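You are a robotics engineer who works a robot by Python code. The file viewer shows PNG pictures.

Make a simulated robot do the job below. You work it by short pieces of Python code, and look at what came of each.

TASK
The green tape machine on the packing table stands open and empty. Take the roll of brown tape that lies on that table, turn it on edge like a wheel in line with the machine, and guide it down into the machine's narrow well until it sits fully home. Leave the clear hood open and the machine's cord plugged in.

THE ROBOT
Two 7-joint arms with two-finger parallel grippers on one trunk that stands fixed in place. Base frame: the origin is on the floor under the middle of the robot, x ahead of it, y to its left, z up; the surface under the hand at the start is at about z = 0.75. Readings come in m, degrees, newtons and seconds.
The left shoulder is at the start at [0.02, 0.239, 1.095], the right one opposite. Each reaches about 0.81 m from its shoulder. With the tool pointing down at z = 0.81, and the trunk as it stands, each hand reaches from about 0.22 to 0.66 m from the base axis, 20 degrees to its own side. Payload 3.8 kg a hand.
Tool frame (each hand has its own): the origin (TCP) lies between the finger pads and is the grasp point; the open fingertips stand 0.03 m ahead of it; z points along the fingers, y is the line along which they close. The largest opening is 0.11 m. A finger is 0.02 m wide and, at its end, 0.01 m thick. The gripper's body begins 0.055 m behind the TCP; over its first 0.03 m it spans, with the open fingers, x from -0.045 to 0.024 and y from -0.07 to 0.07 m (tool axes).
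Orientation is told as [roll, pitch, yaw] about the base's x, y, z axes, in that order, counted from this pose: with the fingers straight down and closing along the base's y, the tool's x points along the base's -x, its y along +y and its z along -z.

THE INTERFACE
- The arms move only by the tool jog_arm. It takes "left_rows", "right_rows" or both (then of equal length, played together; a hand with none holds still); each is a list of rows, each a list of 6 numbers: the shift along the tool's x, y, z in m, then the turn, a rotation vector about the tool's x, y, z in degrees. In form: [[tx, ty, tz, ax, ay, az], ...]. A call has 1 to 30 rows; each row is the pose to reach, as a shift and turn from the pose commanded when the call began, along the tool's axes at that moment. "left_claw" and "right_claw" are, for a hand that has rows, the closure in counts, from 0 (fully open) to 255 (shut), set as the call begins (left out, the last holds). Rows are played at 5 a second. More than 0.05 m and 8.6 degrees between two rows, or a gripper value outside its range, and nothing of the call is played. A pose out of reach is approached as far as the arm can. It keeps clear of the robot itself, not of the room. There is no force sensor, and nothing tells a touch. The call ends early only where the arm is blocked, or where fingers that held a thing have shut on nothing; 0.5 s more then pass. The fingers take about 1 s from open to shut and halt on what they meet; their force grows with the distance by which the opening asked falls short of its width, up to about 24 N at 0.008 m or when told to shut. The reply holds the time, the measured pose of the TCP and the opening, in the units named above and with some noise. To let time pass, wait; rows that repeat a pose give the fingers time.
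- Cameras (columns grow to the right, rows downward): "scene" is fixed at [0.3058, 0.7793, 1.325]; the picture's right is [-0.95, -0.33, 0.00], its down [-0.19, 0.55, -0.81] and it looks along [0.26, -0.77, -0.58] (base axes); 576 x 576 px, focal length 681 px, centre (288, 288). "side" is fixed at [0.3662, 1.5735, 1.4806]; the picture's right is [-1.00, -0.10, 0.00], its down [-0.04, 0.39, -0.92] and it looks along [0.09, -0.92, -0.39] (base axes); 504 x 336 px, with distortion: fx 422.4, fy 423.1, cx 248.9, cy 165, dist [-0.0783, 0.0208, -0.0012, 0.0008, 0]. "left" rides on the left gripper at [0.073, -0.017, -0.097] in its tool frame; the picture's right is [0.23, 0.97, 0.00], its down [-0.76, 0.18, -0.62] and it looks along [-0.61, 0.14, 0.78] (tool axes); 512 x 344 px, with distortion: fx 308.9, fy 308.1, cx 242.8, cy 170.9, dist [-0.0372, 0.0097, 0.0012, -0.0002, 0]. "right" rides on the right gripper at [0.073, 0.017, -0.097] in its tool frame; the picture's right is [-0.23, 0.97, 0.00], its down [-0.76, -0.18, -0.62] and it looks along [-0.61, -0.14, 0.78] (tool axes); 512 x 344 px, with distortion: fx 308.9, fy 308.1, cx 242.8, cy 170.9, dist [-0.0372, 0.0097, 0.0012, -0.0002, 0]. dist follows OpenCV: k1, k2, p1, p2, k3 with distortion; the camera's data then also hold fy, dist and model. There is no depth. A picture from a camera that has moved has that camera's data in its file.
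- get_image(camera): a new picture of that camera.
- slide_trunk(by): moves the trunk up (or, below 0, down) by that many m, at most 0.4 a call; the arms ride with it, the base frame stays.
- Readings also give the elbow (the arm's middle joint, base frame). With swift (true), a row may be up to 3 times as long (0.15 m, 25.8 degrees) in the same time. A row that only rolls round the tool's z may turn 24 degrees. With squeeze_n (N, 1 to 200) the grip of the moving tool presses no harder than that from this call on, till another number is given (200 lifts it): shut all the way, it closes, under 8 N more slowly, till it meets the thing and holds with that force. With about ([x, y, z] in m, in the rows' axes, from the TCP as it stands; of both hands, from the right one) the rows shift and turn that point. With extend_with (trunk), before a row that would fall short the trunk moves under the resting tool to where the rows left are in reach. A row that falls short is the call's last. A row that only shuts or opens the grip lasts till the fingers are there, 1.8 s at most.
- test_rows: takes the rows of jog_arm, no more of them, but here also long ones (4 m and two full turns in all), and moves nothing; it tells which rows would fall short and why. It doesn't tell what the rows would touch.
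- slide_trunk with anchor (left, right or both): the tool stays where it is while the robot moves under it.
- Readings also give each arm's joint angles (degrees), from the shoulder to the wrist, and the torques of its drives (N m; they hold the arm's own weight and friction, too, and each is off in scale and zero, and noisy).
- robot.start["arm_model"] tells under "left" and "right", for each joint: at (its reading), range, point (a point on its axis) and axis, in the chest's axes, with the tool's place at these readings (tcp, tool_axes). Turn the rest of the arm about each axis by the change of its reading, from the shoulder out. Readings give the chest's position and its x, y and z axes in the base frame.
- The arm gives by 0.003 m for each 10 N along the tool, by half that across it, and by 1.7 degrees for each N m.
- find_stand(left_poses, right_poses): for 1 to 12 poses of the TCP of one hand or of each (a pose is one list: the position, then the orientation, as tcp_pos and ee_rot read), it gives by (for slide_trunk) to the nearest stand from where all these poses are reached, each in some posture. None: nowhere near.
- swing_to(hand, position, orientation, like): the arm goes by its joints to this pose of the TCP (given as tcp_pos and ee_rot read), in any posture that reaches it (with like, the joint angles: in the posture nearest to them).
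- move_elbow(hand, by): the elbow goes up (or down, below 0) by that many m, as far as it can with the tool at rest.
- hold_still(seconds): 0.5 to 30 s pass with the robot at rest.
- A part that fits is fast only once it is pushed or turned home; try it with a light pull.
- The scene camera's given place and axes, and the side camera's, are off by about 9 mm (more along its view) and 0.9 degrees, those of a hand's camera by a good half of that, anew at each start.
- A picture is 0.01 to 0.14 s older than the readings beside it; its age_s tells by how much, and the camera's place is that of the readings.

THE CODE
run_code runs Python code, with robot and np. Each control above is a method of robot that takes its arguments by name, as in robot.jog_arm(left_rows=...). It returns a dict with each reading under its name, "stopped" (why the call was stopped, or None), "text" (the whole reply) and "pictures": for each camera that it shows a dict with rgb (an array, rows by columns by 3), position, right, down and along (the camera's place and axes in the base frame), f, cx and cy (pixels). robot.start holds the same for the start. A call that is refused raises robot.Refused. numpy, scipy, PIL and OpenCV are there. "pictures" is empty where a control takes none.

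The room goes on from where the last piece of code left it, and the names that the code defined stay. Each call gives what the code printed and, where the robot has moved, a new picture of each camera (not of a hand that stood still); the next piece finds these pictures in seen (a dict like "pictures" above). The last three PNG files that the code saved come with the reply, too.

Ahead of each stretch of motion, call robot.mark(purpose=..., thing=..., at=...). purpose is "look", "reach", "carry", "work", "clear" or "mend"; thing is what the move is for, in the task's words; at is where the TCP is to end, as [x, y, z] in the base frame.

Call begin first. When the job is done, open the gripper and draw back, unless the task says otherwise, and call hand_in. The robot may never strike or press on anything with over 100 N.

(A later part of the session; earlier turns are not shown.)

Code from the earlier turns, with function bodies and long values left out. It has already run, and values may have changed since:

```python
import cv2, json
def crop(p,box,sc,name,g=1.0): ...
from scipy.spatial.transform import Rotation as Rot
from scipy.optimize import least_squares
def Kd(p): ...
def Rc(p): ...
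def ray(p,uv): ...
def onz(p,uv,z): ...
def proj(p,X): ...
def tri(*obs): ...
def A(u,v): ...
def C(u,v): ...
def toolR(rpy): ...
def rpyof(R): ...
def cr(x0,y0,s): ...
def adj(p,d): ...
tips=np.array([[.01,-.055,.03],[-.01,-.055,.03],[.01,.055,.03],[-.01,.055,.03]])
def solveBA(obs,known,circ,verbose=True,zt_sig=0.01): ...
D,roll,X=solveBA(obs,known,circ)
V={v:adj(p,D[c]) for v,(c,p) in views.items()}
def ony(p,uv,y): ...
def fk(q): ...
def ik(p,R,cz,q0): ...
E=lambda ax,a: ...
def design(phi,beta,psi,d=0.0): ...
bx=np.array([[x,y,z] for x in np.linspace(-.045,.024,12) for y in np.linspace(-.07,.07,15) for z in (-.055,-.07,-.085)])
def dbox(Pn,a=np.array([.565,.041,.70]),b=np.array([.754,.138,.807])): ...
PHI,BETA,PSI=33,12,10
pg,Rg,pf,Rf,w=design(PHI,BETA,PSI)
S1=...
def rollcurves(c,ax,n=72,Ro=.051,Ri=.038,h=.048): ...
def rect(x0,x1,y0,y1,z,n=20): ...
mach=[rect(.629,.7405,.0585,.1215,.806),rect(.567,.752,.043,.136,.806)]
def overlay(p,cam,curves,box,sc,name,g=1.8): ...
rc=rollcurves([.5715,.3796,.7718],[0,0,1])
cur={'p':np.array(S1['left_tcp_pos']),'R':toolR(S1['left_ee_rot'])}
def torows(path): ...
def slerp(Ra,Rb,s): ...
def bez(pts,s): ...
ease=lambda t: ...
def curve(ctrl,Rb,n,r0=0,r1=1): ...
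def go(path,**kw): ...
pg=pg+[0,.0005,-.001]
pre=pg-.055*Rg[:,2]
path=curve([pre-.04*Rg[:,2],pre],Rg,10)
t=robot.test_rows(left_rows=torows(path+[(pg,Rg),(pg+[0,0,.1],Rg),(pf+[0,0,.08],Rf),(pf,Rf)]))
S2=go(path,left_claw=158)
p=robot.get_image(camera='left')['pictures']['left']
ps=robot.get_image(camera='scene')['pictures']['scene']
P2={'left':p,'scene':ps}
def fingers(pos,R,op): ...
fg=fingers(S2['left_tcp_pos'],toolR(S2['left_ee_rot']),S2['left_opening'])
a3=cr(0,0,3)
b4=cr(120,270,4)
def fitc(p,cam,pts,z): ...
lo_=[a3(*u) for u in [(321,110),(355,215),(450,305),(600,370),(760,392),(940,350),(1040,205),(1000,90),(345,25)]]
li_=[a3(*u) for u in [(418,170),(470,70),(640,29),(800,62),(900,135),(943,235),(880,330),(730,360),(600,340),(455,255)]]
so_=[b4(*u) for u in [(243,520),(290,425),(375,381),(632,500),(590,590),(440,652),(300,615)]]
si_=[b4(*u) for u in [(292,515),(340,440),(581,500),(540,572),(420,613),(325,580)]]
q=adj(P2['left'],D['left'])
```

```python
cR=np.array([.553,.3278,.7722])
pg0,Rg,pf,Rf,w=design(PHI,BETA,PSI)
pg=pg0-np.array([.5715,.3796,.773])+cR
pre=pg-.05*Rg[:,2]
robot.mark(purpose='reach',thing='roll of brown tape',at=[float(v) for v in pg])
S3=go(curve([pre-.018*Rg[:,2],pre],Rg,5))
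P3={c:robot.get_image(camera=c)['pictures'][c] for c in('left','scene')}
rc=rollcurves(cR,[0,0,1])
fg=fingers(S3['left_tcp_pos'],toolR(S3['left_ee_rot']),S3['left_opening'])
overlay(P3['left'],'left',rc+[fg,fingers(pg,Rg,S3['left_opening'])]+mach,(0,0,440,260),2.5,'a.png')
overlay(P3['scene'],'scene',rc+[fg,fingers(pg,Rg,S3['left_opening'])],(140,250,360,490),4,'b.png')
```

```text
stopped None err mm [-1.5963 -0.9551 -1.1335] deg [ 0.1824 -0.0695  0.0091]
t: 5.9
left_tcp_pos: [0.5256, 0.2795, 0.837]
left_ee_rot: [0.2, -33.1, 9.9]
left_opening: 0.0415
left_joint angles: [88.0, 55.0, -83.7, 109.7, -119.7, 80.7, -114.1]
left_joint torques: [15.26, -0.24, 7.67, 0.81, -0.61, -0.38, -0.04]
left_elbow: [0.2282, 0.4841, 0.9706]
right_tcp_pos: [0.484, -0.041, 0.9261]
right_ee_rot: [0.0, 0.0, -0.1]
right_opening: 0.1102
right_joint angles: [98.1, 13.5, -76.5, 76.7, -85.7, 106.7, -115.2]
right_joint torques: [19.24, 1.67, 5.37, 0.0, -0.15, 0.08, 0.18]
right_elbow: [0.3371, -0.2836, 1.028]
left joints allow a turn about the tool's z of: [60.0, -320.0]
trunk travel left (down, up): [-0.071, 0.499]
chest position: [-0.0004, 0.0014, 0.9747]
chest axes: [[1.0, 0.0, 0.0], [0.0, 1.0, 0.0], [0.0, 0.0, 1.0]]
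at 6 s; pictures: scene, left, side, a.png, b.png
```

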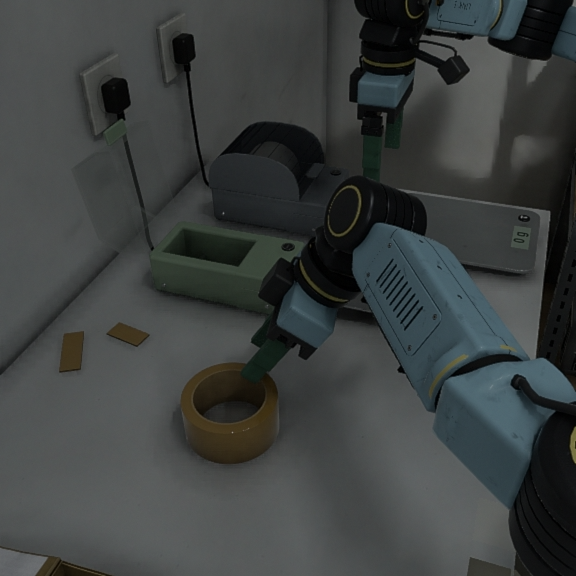

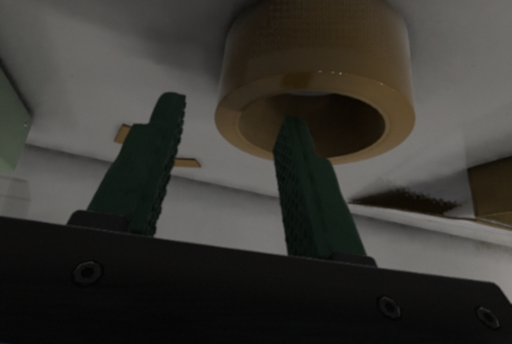

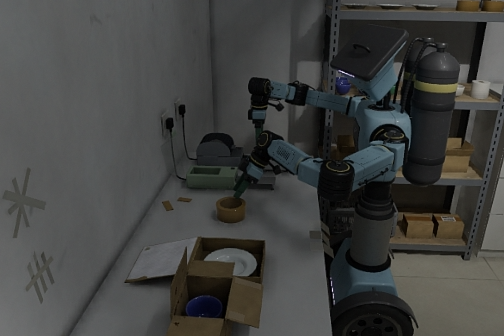

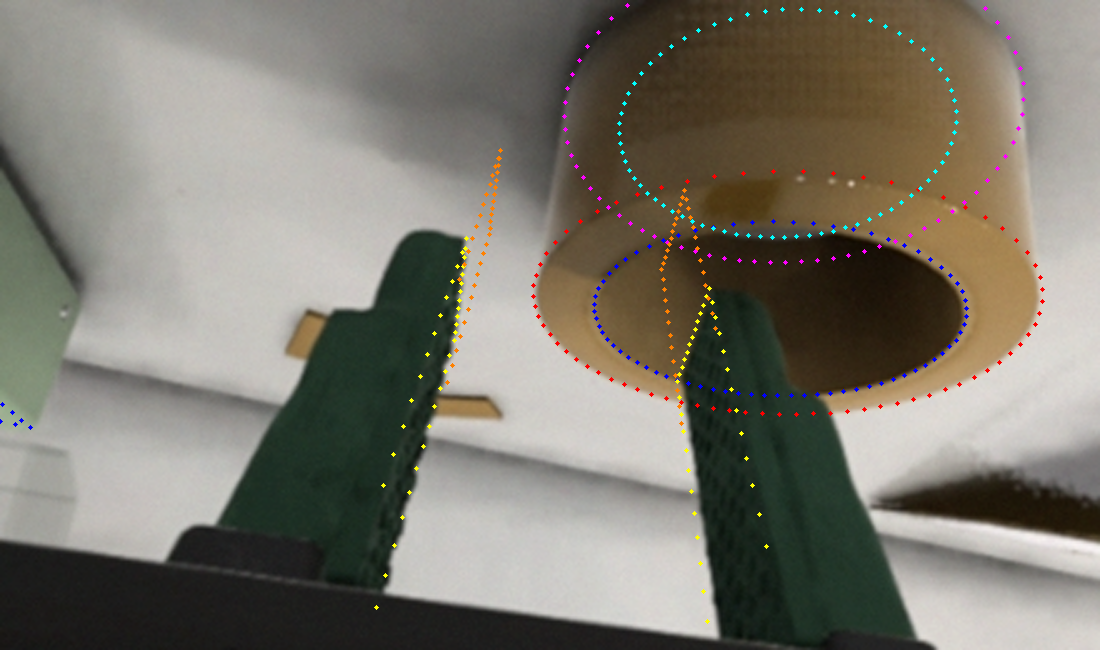

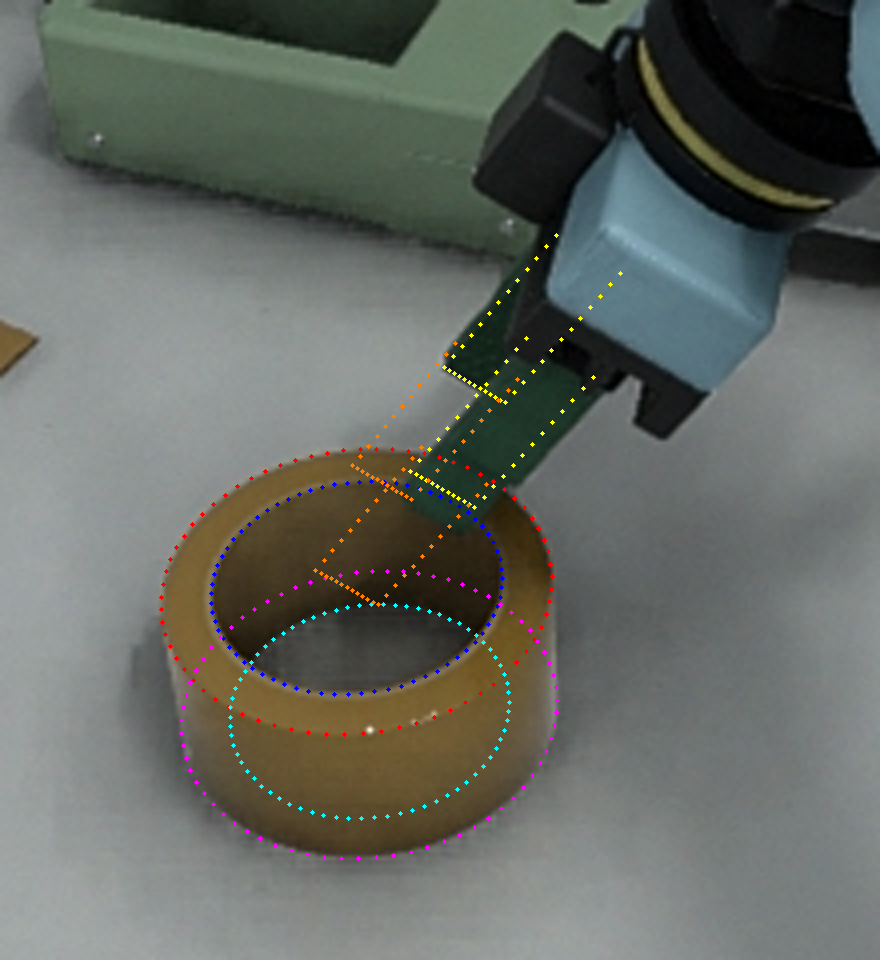

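```python
S4=go(curve([pg],Rg,5))
if not S4['stopped']:
    S4=go([(pg,Rg)],left_claw=255)
P4={c:robot.get_image(camera=c)['pictures'][c] for c in('left','scene')}
fg=fingers(S4['left_tcp_pos'],toolR(S4['left_ee_rot']),S4['left_opening'])
overlay(P4['left'],'left',rc+[fg],(0,0,512,260),2.2,'a.png')
overlay(P4['scene'],'scene',rc+[fg],(140,250,360,490),4,'b.png')
```

```text
stopped None err mm [-0.3145 -1.0839 -1.3   ] deg [ 0.1824 -0.0695  0.0091]
t: 7.4
left_tcp_pos: [0.5537, 0.2841, 0.7949]
left_ee_rot: [0.2, -33.1, 9.9]
left_opening: 0.0415
left_joint angles: [83.8, 52.4, -85.5, 103.0, -123.3, 74.8, -115.7]
left_joint torques: [16.23, 0.12, 7.94, 1.5, -0.51, -0.38, -0.18]
left_elbow: [0.2389, 0.4754, 0.9538]
right_tcp_pos: [0.4841, -0.0411, 0.9261]
right_ee_rot: [0.0, 0.0, -0.1]
right_opening: 0.1102
right_joint angles: [98.1, 13.5, -76.5, 76.6, -85.7, 106.7, -115.2]
right_joint torques: [18.07, 0.9, 4.95, 0.31, -0.04, 0.06, 0.12]
right_elbow: [0.3371, -0.2836, 1.028]
left joints allow a turn about the tool's z of: [60.0, -320.0]
trunk travel left (down, up): [-0.071, 0.499]
chest position: [-0.0004, 0.0014, 0.9747]
chest axes: [[1.0, 0.0, 0.0], [0.0, 1.0, 0.0], [0.0, 0.0, 1.0]]
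stopped None err mm [-0.3145 -0.7839 -1.2   ] deg [-0.1944 -0.3396  0.1359]
t: 7.9
left_tcp_pos: [0.5537, 0.2844, 0.795]
left_ee_rot: [-0.3, -33.3, 10.3]
left_opening: 0.0183
left_joint angles: [83.7, 52.6, -85.4, 103.0, -123.3, 74.4, -115.7]
left_joint torques: [16.37, -0.63, 7.57, 1.23, -0.32, -0.27, -0.05]
left_elbow: [0.2358, 0.4771, 0.9545]
right_tcp_pos: [0.484, -0.0411, 0.9261]
right_ee_rot: [0.0, 0.0, -0.1]
right_opening: 0.1102
right_joint angles: [98.1, 13.5, -76.5, 76.6, -85.7, 106.7, -115.2]
right_joint torques: [18.52, 1.46, 5.02, -0.27, -0.09, 0.09, 0.14]
right_elbow: [0.3371, -0.2836, 1.028]
left joints allow a turn about the tool's z of: [60.0, -320.0]
trunk travel left (down, up): [-0.071, 0.499]
chest position: [-0.0004, 0.0014, 0.9747]
chest axes: [[1.0, 0.0, 0.0], [0.0, 1.0, 0.0001], [0.0, -0.0001, 1.0]]
at 8 s; pictures: scene, left, side, a.png, b.png
```

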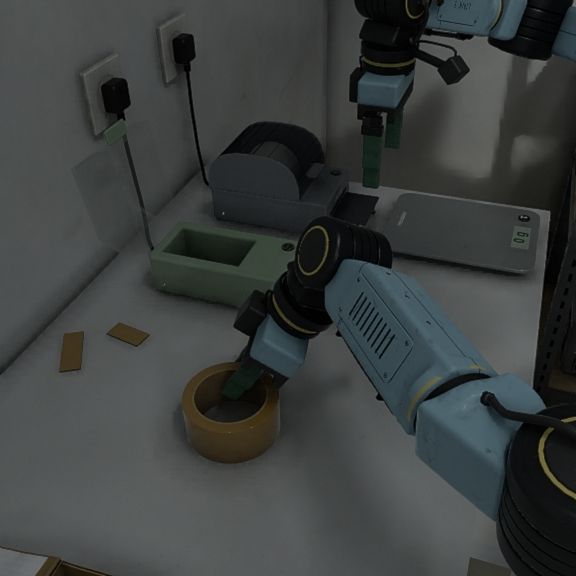

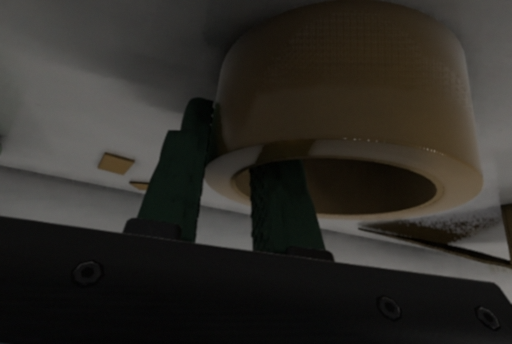

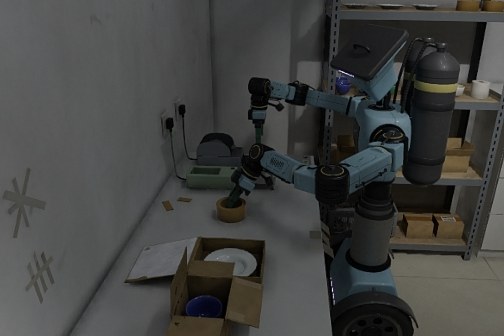

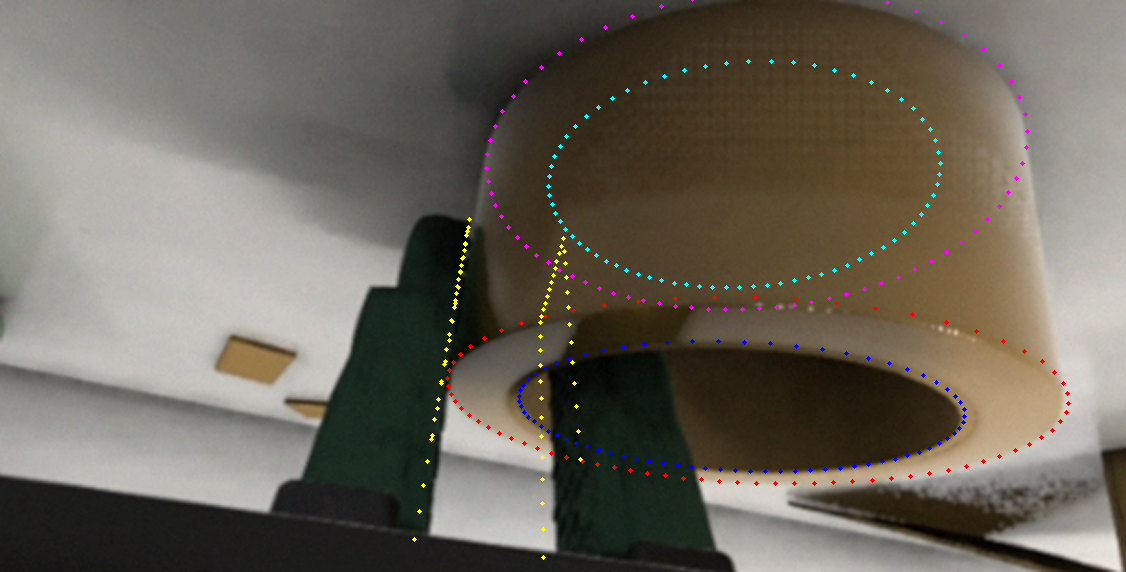

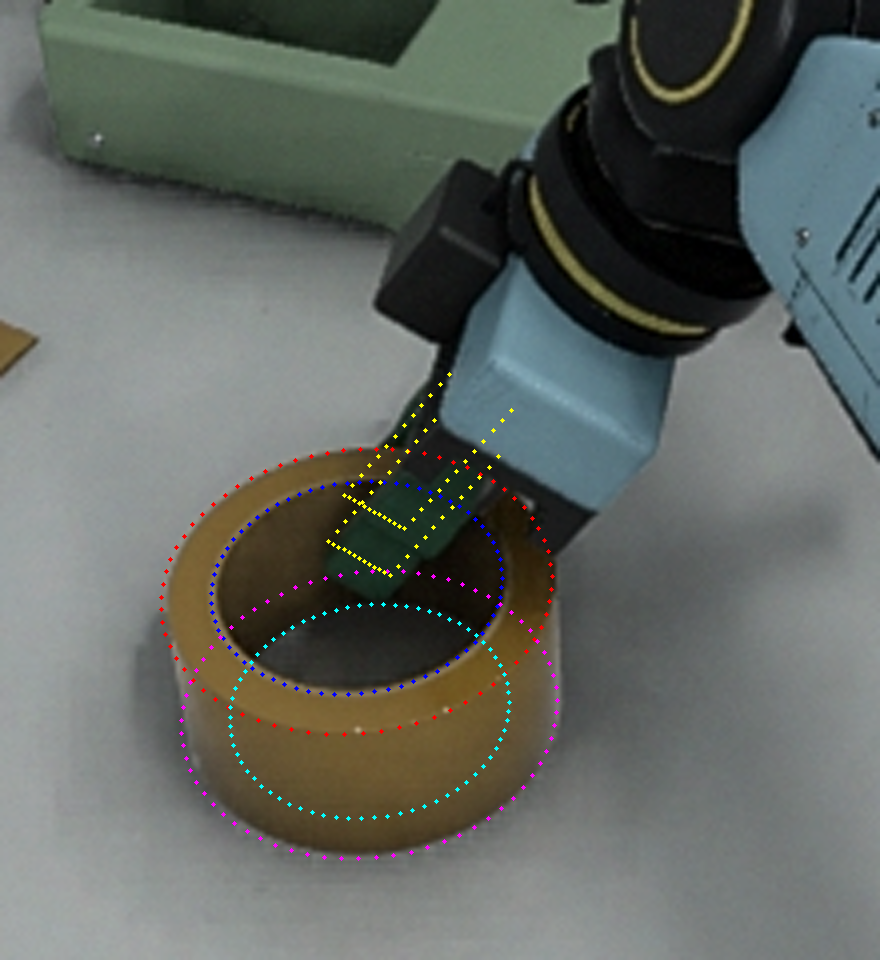

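```python
pm=np.array(S4['left_tcp_pos']);Rm=toolR(S4['left_ee_rot'])
c_t=Rm.T@(cR+[-.0005,-.001,0]-pm); a_t=Rm.T@np.array([0,0,1.])
print(c_t,a_t)
c0=cur['p']+cur['R']@c_t; cH=np.array([.685,.090,.877])
n=24;path=[]
for i in range(1,n+1):
    t=i/n;R=slerp(cur['R'],Rf,ease(np.clip((t-.13)/(.9-.13),0,1)))
    c=bez([c0,c0+[0,0,.15],cH+[-.01,.02,.06],cH],ease(t));path.append((c-R@c_t,R))
rt=np.concatenate(rollcurves(c_t,a_t))
cam=np.array([[.083+a,-.017+b,-.107+c] for a in(-.025,.025) for b in (-.025,.025) for c in(-.025,.025)])
for p_,R_ in path:
    W=p_+rt@R_.T;B=p_+np.r_[bx,cam]@R_.T
    print(p_.round(3),'roll z %.3f mach %.3f xmax %.3f | body z %.3f mach %.3f rhand %.3f'%(W[:,2].min(),dbox(W),W[:,0].max(),B[:,2].min(),dbox(B),dbox(np.r_[W,B],np.array([.38,-.12,.89]),np.array([.535,.035,1.2]))))
print(robot.test_rows(left_rows=torows(path+[(pf,Rf)]))['text'])
```

```text
[0.0072 0.042  0.0224] [-0.549  -0.0044 -0.8358]
[0.554 0.285 0.798] roll z 0.751 mach 0.139 xmax 0.604 | body z 0.808 mach 0.087 rhand 0.173
[0.554 0.285 0.805] roll z 0.758 mach 0.139 xmax 0.604 | body z 0.815 mach 0.089 rhand 0.172
[0.555 0.284 0.815] roll z 0.768 mach 0.138 xmax 0.605 | body z 0.825 mach 0.092 rhand 0.169
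[0.556 0.282 0.828] roll z 0.780 mach 0.135 xmax 0.606 | body z 0.838 mach 0.098 rhand 0.167
[0.558 0.279 0.844] roll z 0.793 mach 0.130 xmax 0.608 | body z 0.854 mach 0.107 rhand 0.166
[0.562 0.273 0.861] roll z 0.805 mach 0.123 xmax 0.612 | body z 0.873 mach 0.120 rhand 0.164
[0.568 0.266 0.879] roll z 0.817 mach 0.115 xmax 0.617 | body z 0.892 mach 0.136 rhand 0.160
[0.575 0.256 0.897] roll z 0.827 mach 0.108 xmax 0.625 | body z 0.911 mach 0.154 rhand 0.155
[0.584 0.244 0.914] roll z 0.836 mach 0.105 xmax 0.633 | body z 0.923 mach 0.173 rhand 0.149
[0.594 0.231 0.928] roll z 0.843 mach 0.105 xmax 0.643 | body z 0.930 mach 0.185 rhand 0.142
[0.605 0.216 0.94 ] roll z 0.848 mach 0.106 xmax 0.655 | body z 0.933 mach 0.188 rhand 0.133
[0.617 0.2   0.949] roll z 0.852 mach 0.100 xmax 0.666 | body z 0.934 mach 0.181 rhand 0.123
[0.629 0.185 0.955] roll z 0.854 mach 0.085 xmax 0.678 | body z 0.932 mach 0.167 rhand 0.115
[0.641 0.17  0.958] roll z 0.854 mach 0.065 xmax 0.690 | body z 0.927 mach 0.151 rhand 0.107
[0.652 0.157 0.958] roll z 0.854 mach 0.050 xmax 0.700 | body z 0.920 mach 0.136 rhand 0.101
[0.661 0.145 0.955] roll z 0.852 mach 0.045 xmax 0.710 | body z 0.912 mach 0.120 rhand 0.097
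[0.669 0.136 0.951] roll z 0.849 mach 0.042 xmax 0.718 | body z 0.900 mach 0.105 rhand 0.095
[0.676 0.128 0.945] roll z 0.845 mach 0.038 xmax 0.724 | body z 0.887 mach 0.091 rhand 0.094
[0.68  0.123 0.938] roll z 0.841 mach 0.034 xmax 0.729 | body z 0.875 mach 0.080 rhand 0.094
[0.684 0.119 0.932] roll z 0.837 mach 0.030 xmax 0.732 | body z 0.865 mach 0.070 rhand 0.094
[0.686 0.116 0.927] roll z 0.833 mach 0.026 xmax 0.734 | body z 0.857 mach 0.063 rhand 0.092
[0.687 0.114 0.923] roll z 0.829 mach 0.022 xmax 0.735 | body z 0.853 mach 0.058 rhand 0.091
[0.688 0.113 0.92 ] roll z 0.827 mach 0.020 xmax 0.736 | body z 0.850 mach 0.055 rhand 0.090
[0.688 0.113 0.919] roll z 0.826 mach 0.019 xmax 0.736 | body z 0.849 mach 0.054 rhand 0.090
every row is in reach
at 8 s; pictures: scene, side
```

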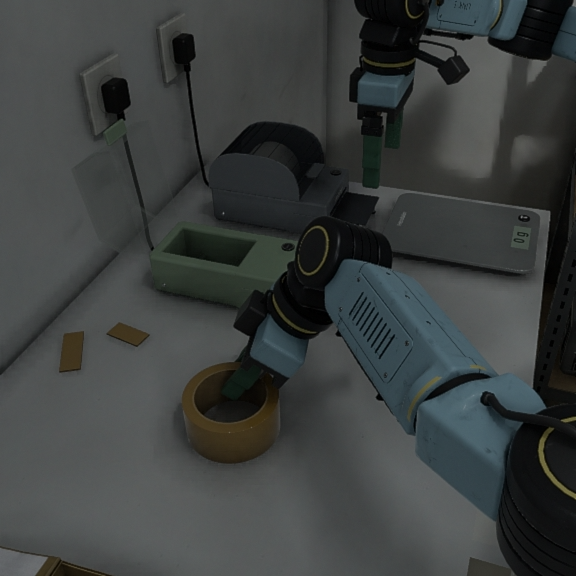

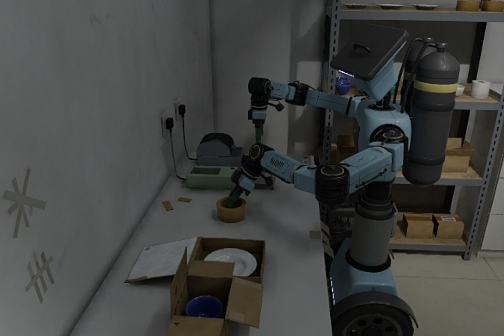

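```python
robot.mark(purpose='carry',thing='roll of brown tape',at=[float(v) for v in path[-1][0]])
S5=go(path,left_claw=255)
P5={c:robot.get_image(camera=c)['pictures'][c] for c in('left','scene','right','side')}
def held(Sx):
    pm=np.array(Sx['left_tcp_pos']);Rm=toolR(Sx['left_ee_rot']);return rollcurves(pm+Rm@c_t,Rm@a_t)
overlay(P5['left'],'left',held(S5)+mach,(0,0,512,300),2.4,'a.png')
overlay(P5['scene'],'scene',held(S5)+mach,(110,120,330,330),5,'b.png')
overlay(P5['right'],'right',held(S5)+mach,(312,60,512,260),4,'c.png')
```

```text
stopped None err mm [ 0.8842 -1.4488 -0.311 ] deg [-0.117  -0.0082  0.1373]
t: 13.0
left_tcp_pos: [0.6886, 0.1112, 0.9191]
left_ee_rot: [-83.5, 10.1, 33.7]
left_opening: 0.0179
left_joint angles: [67.0, 24.0, -44.7, 58.4, -66.0, 43.1, -138.2]
left_joint torques: [22.18, -0.01, 6.36, 4.92, 0.74, -0.76, -0.05]
left_elbow: [0.3067, 0.3515, 0.8765]
right_tcp_pos: [0.4842, -0.0411, 0.926]
right_ee_rot: [0.0, 0.0, -0.1]
right_opening: 0.1102
right_joint angles: [98.1, 13.5, -76.5, 76.6, -85.7, 106.7, -115.2]
right_joint torques: [18.97, 1.08, 5.22, -0.45, -0.09, 0.05, 0.15]
right_elbow: [0.3371, -0.2836, 1.028]
left joints allow a turn about the tool's z of: [30.0, -360.0]
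trunk travel left (down, up): [-0.071, 0.499]
chest position: [-0.0002, 0.0014, 0.9747]
chest axes: [[1.0, 0.0, -0.0002], [0.0, 1.0, 0.0], [0.0002, 0.0, 1.0]]
at 13 s; pictures: scene, left, side, a.png, b.png, c.png
```

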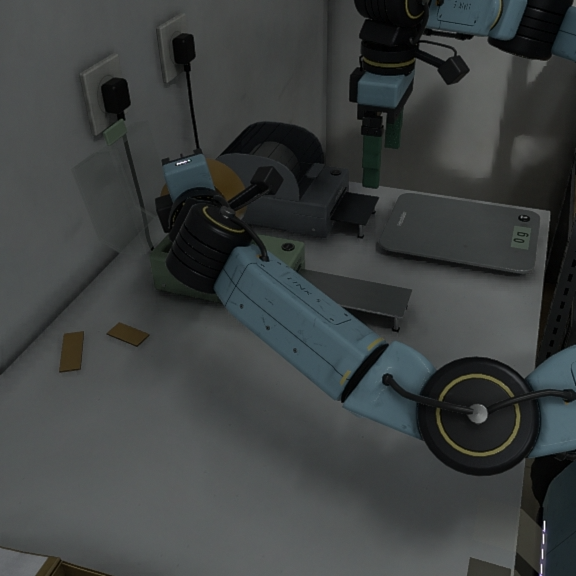

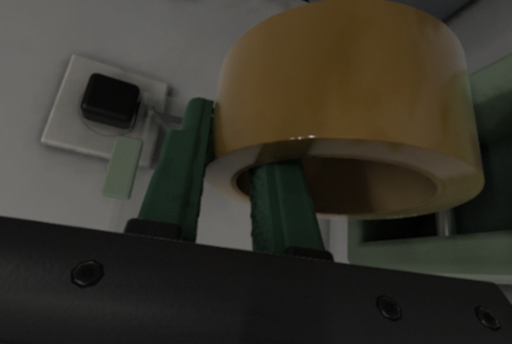

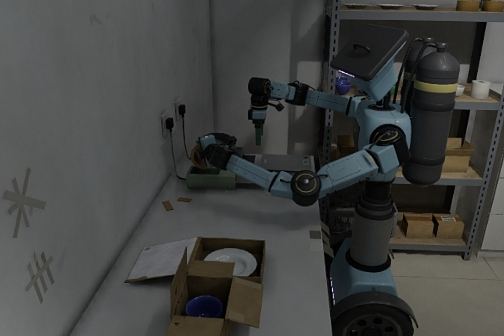

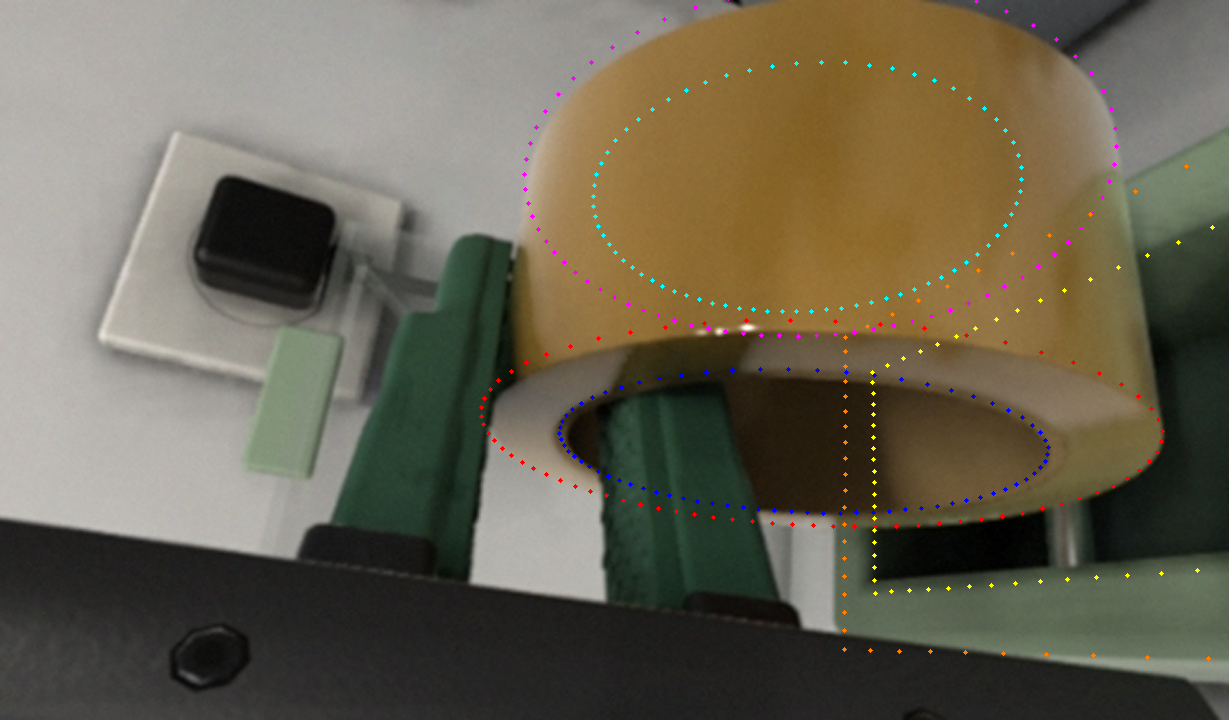

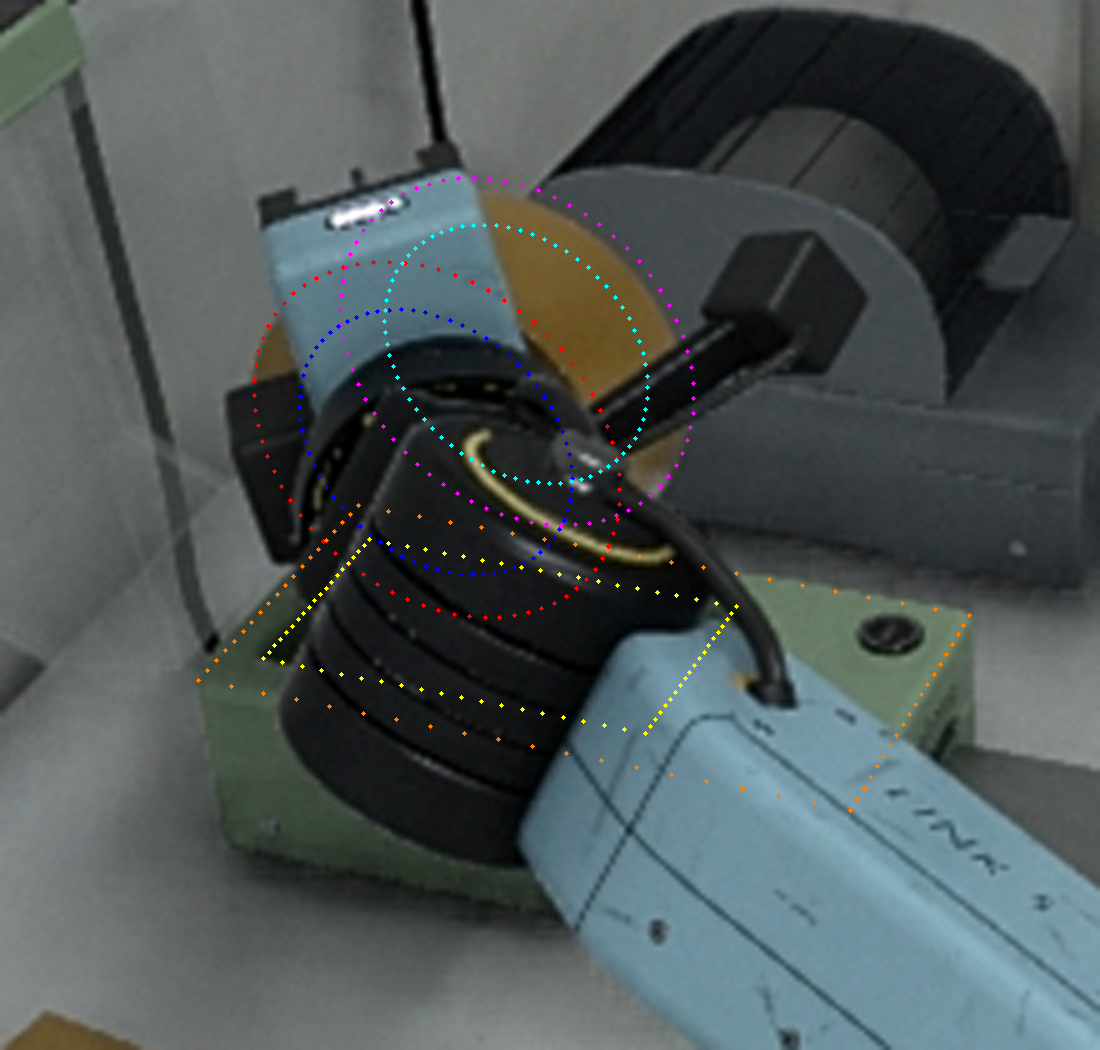

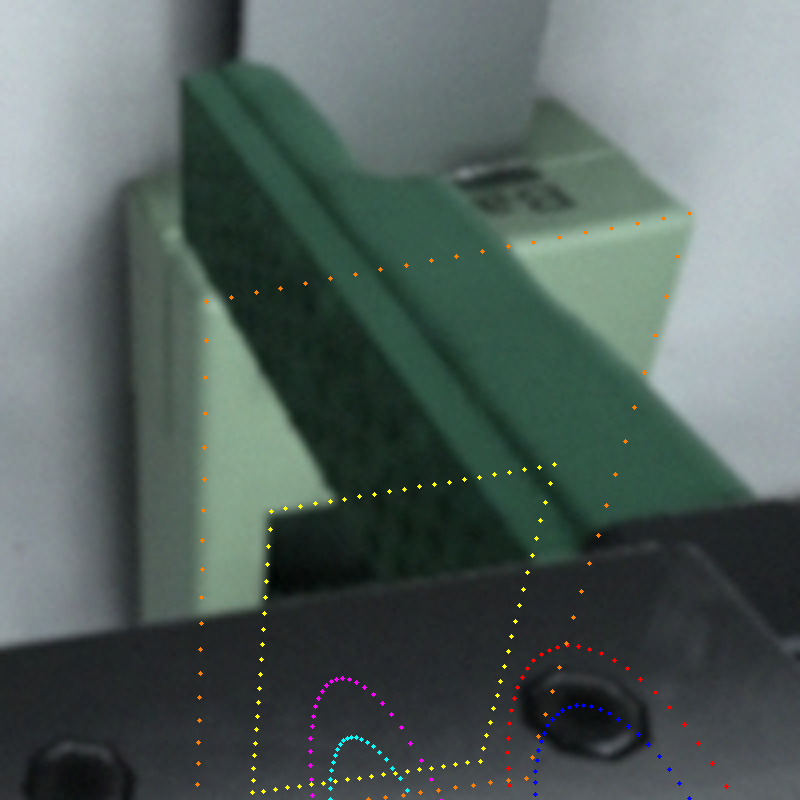

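```python
crop(P5['left'],(330,150,512,300),6,'a.png',3.0)
crop(P5['left'],(190,0,512,230),3.6,'b.png',2.4)
overlay(P5['side'],'side',held(S5)+mach,(175,120,255,200),12,'c.png',2.2)
```

```text
at 13 s; pictures: a.png, b.png, c.png
```

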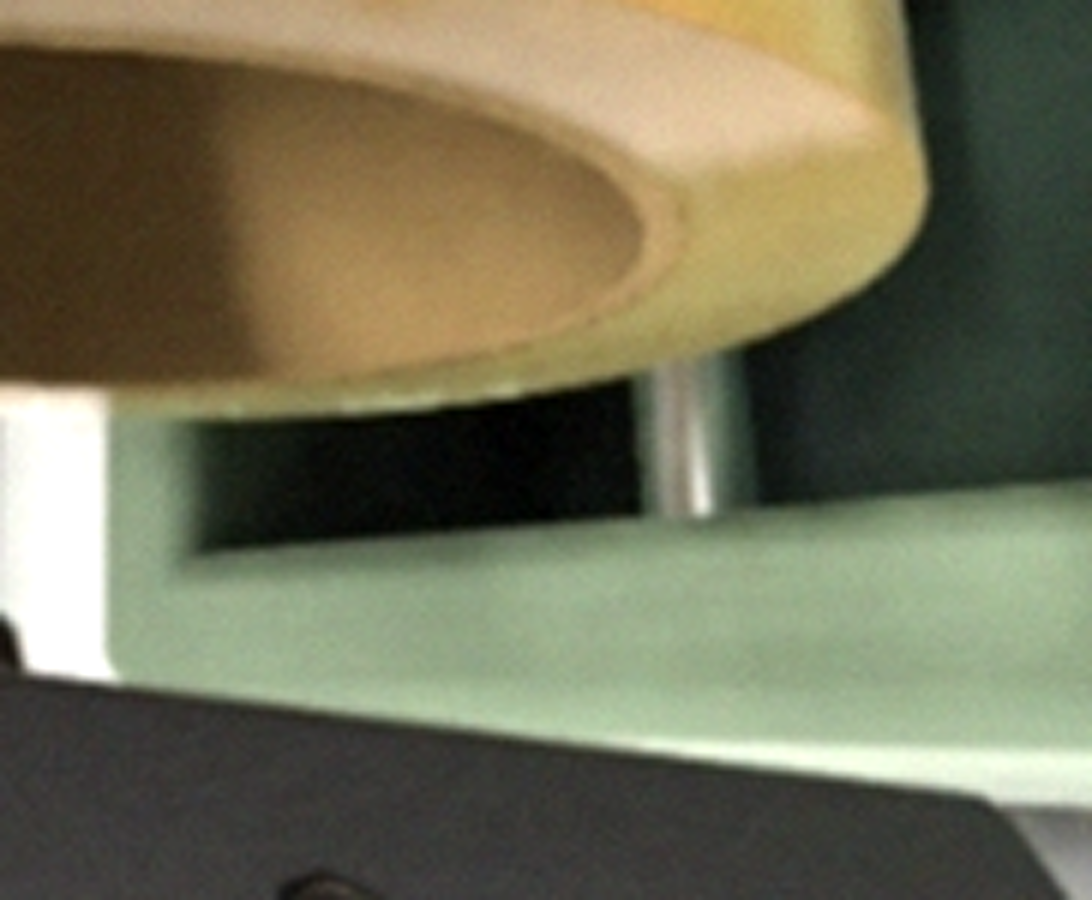

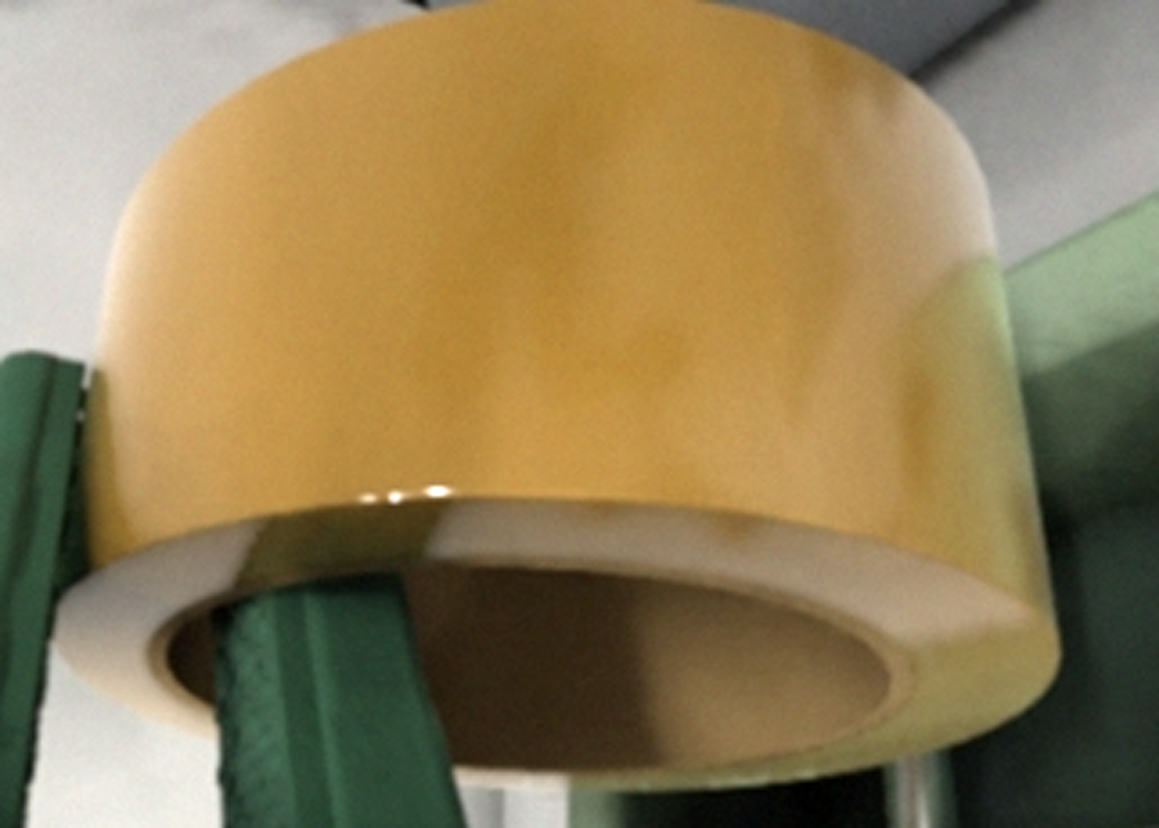

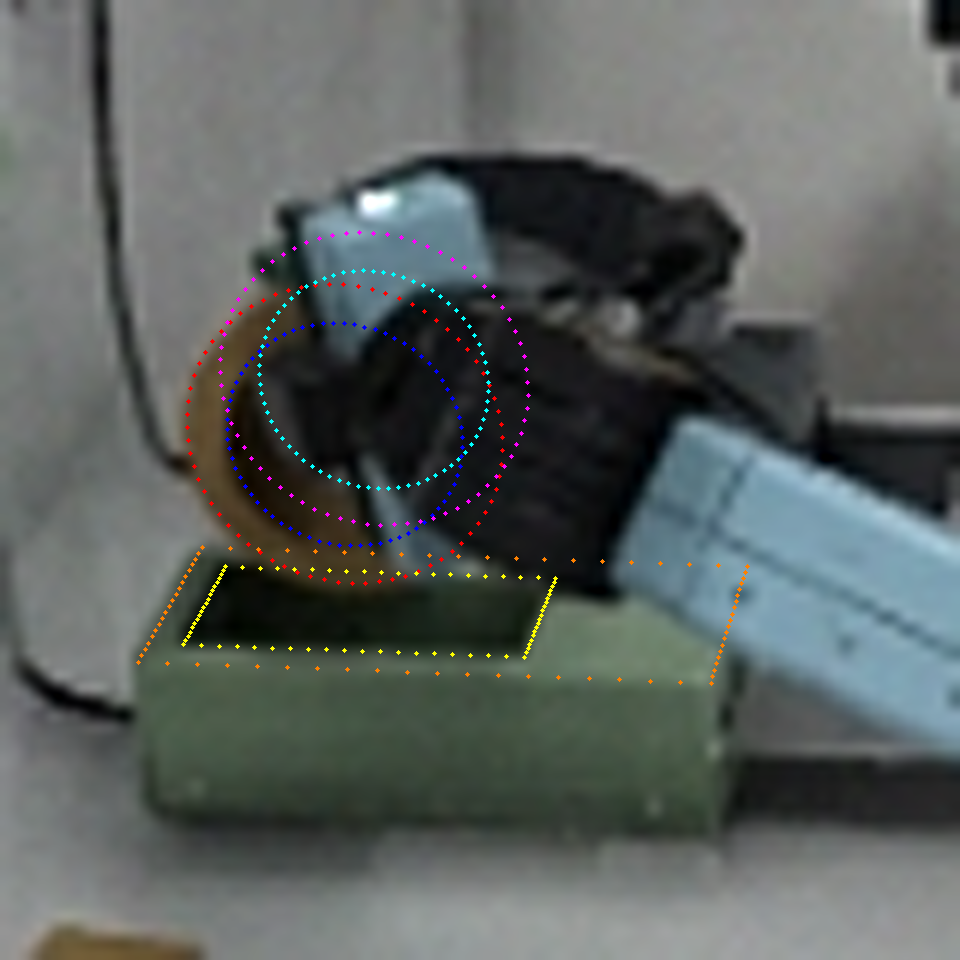

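```python
q=adj(P5['left'],D['left']); a6=cr(330,150,6); b36=cr(190,0,3.6)
print('well left edge',[onz(q,a6(*u),.806) for u in [(195,557),(640,522),(1085,482)]])
print('well right edge',[onz(q,b36(*u),.806) for u in [(1025,380),(1155,320)]])
print('outer',onz(q,a6(105,500),.806),onz(q,a6(1060,806),.805),onz(q,b36(1080,232),.805))
for z in (.758,.761,.764,.767):
    print(z,'roller',onz(q,a6(637,440),z),onz(q,a6(695,440),z),onz(q,a6(753,440),z),'r0',onz(V['r0'],C(360,667),z)[0],onz(V['r0'],C(315,515),z)[0])
o,v1=ray(q,a6(637,440));o,v2=ray(q,a6(753,440));print('dia',np.arccos(v1@v2)*np.linalg.norm(onz(q,a6(695,440),.762)-o))
s9=cr(150,215,9);print('roller end top',ony(V['scene'],s9(470,343),.0585))
E_=[(1,.0507,[(52,635),(130,550),(260,512),(500,497),(740,512),(900,550),(1020,606),(1060,658),(990,730),(820,778),(600,791),(190,728),(100,690)]),
(1,.0377,[(166,660),(205,610),(450,562),(640,573),(790,607),(891,678),(800,738),(600,772),(200,700)]),
(-1,.0507,[(115,240),(180,137),(300,58),(430,12),(720,4),(850,42),(940,108),(985,190)])]
pm=np.array(S5['left_tcp_pos']);Rm=toolR(S5['left_ee_rot'])
def fitroll(q,E_,cv,c0):
    def f(x):
        ax=np.array([x[3],1,x[4]]);r=[]
        for s,rad,pts in E_:
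            cu=proj(q,rollcurves(x[:3],ax,n=1500,Ro=rad)[0 if s>0 else 2])
            for u in pts:
                u=np.array(cv(*u));i=min(np.argmin(np.linalg.norm(cu-u,axis=1)),1498);t=cu[i+1]-cu[i];t/=np.linalg.norm(t);d=u-cu[i];r.append(t[0]*d[1]-t[1]*d[0])
        return r
    s=least_squares(f,[*c0,0,0],x_scale=[.001]*3+[.02]*2,diff_step=None);return s.x,np.sqrt(np.mean(s.fun**2))
x,e=fitroll(q,E_,b36,pm+Rm@c_t);print('roll',x[:3],np.degrees(x[3:]),e,'model',pm+Rm@c_t)
```

```text
well left edge [array([0.7422, 0.1188, 0.806 ]), array([0.6917, 0.119 , 0.806 ]), array([0.6594, 0.1189, 0.806 ])]
well right edge [array([0.6656, 0.0574, 0.806 ]), array([0.6499, 0.0568, 0.806 ])]
outer [0.7563 0.1115 0.806 ] [0.6643 0.1397 0.805 ] [0.6564 0.0386 0.805 ]
0.758 roller [0.7257 0.0998 0.758 ] [0.7191 0.1006 0.758 ] [0.7128 0.1013 0.758 ] r0 0.7190263445302074 0.662105942931928
0.761 roller [0.7236 0.1006 0.761 ] [0.717  0.1014 0.761 ] [0.7108 0.1021 0.761 ] r0 0.7166385414810436 0.6601663445036889
0.764 roller [0.7214 0.1014 0.764 ] [0.715  0.1021 0.764 ] [0.7089 0.1028 0.764 ] r0 0.7142507384318797 0.6582267460754501
0.767 roller [0.7193 0.1021 0.767 ] [0.7129 0.1029 0.767 ] [0.7069 0.1036 0.767 ] r0 0.7118629353827157 0.6562871476472111
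dia 0.010474257967224322
roller end top [0.7159 0.0585 0.7682]
roll [0.6866 0.0885 0.8753] [ 0.4179 -0.0813] 0.6559639322017959 model [0.6859 0.0885 0.8767]
at 13 s; pictures: none, as the robot has not moved
```

```python
pH=cur['p'].copy(); tgt=pH+[-.001,.0003,-.061]
robot.mark(purpose='carry',thing='roll of brown tape',at=[float(v) for v in pH+[-.001,.0003,-.066]])
S6=go(curve([pH+[-.001,.0003,-.035],tgt],Rf,12))
P6={c:robot.get_image(camera=c)['pictures'][c] for c in('left','scene','right','side')}
c_t=Rm.T@(x[:3]-pm); a_t=Rm.T@np.array([x[3],1,x[4]])
overlay(P6['left'],'left',held(S6)+mach,(0,0,512,344),2.4,'a.png',2.4)
overlay(P6['scene'],'scene',held(S6)+mach,(110,150,330,360),5,'b.png')
overlay(P6['side'],'side',held(S6)+mach,(170,130,330,220),7,'c.png',2.2)
```

```text
stopped None err mm [ 0.5842 -0.2488 -1.711 ] deg [-0.117  -0.0082  0.1373]
t: 15.7
left_tcp_pos: [0.6873, 0.1127, 0.8567]
left_ee_rot: [-83.5, 10.1, 33.7]
left_opening: 0.0179
left_joint angles: [60.8, 22.1, -42.2, 55.8, -64.0, 42.9, -147.0]
left_joint torques: [21.41, 0.19, 6.15, 5.43, 0.85, -0.66, -0.06]
left_elbow: [0.297, 0.34, 0.843]
right_tcp_pos: [0.4842, -0.0411, 0.926]
right_ee_rot: [0.0, 0.0, -0.1]
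right_opening: 0.1102
right_joint angles: [98.1, 13.5, -76.5, 76.6, -85.7, 106.7, -115.2]
right_joint torques: [19.01, 1.57, 5.46, -0.16, -0.06, 0.08, 0.17]
right_elbow: [0.3371, -0.2836, 1.028]
left joints allow a turn about the tool's z of: [20.0, -360.0]
trunk travel left (down, up): [-0.071, 0.499]
chest position: [-0.0002, 0.0014, 0.9747]
chest axes: [[1.0, 0.0, -0.0002], [0.0, 1.0, 0.0], [0.0002, 0.0, 1.0]]
at 16 s; pictures: scene, left, side, a.png, b.png, c.png
```

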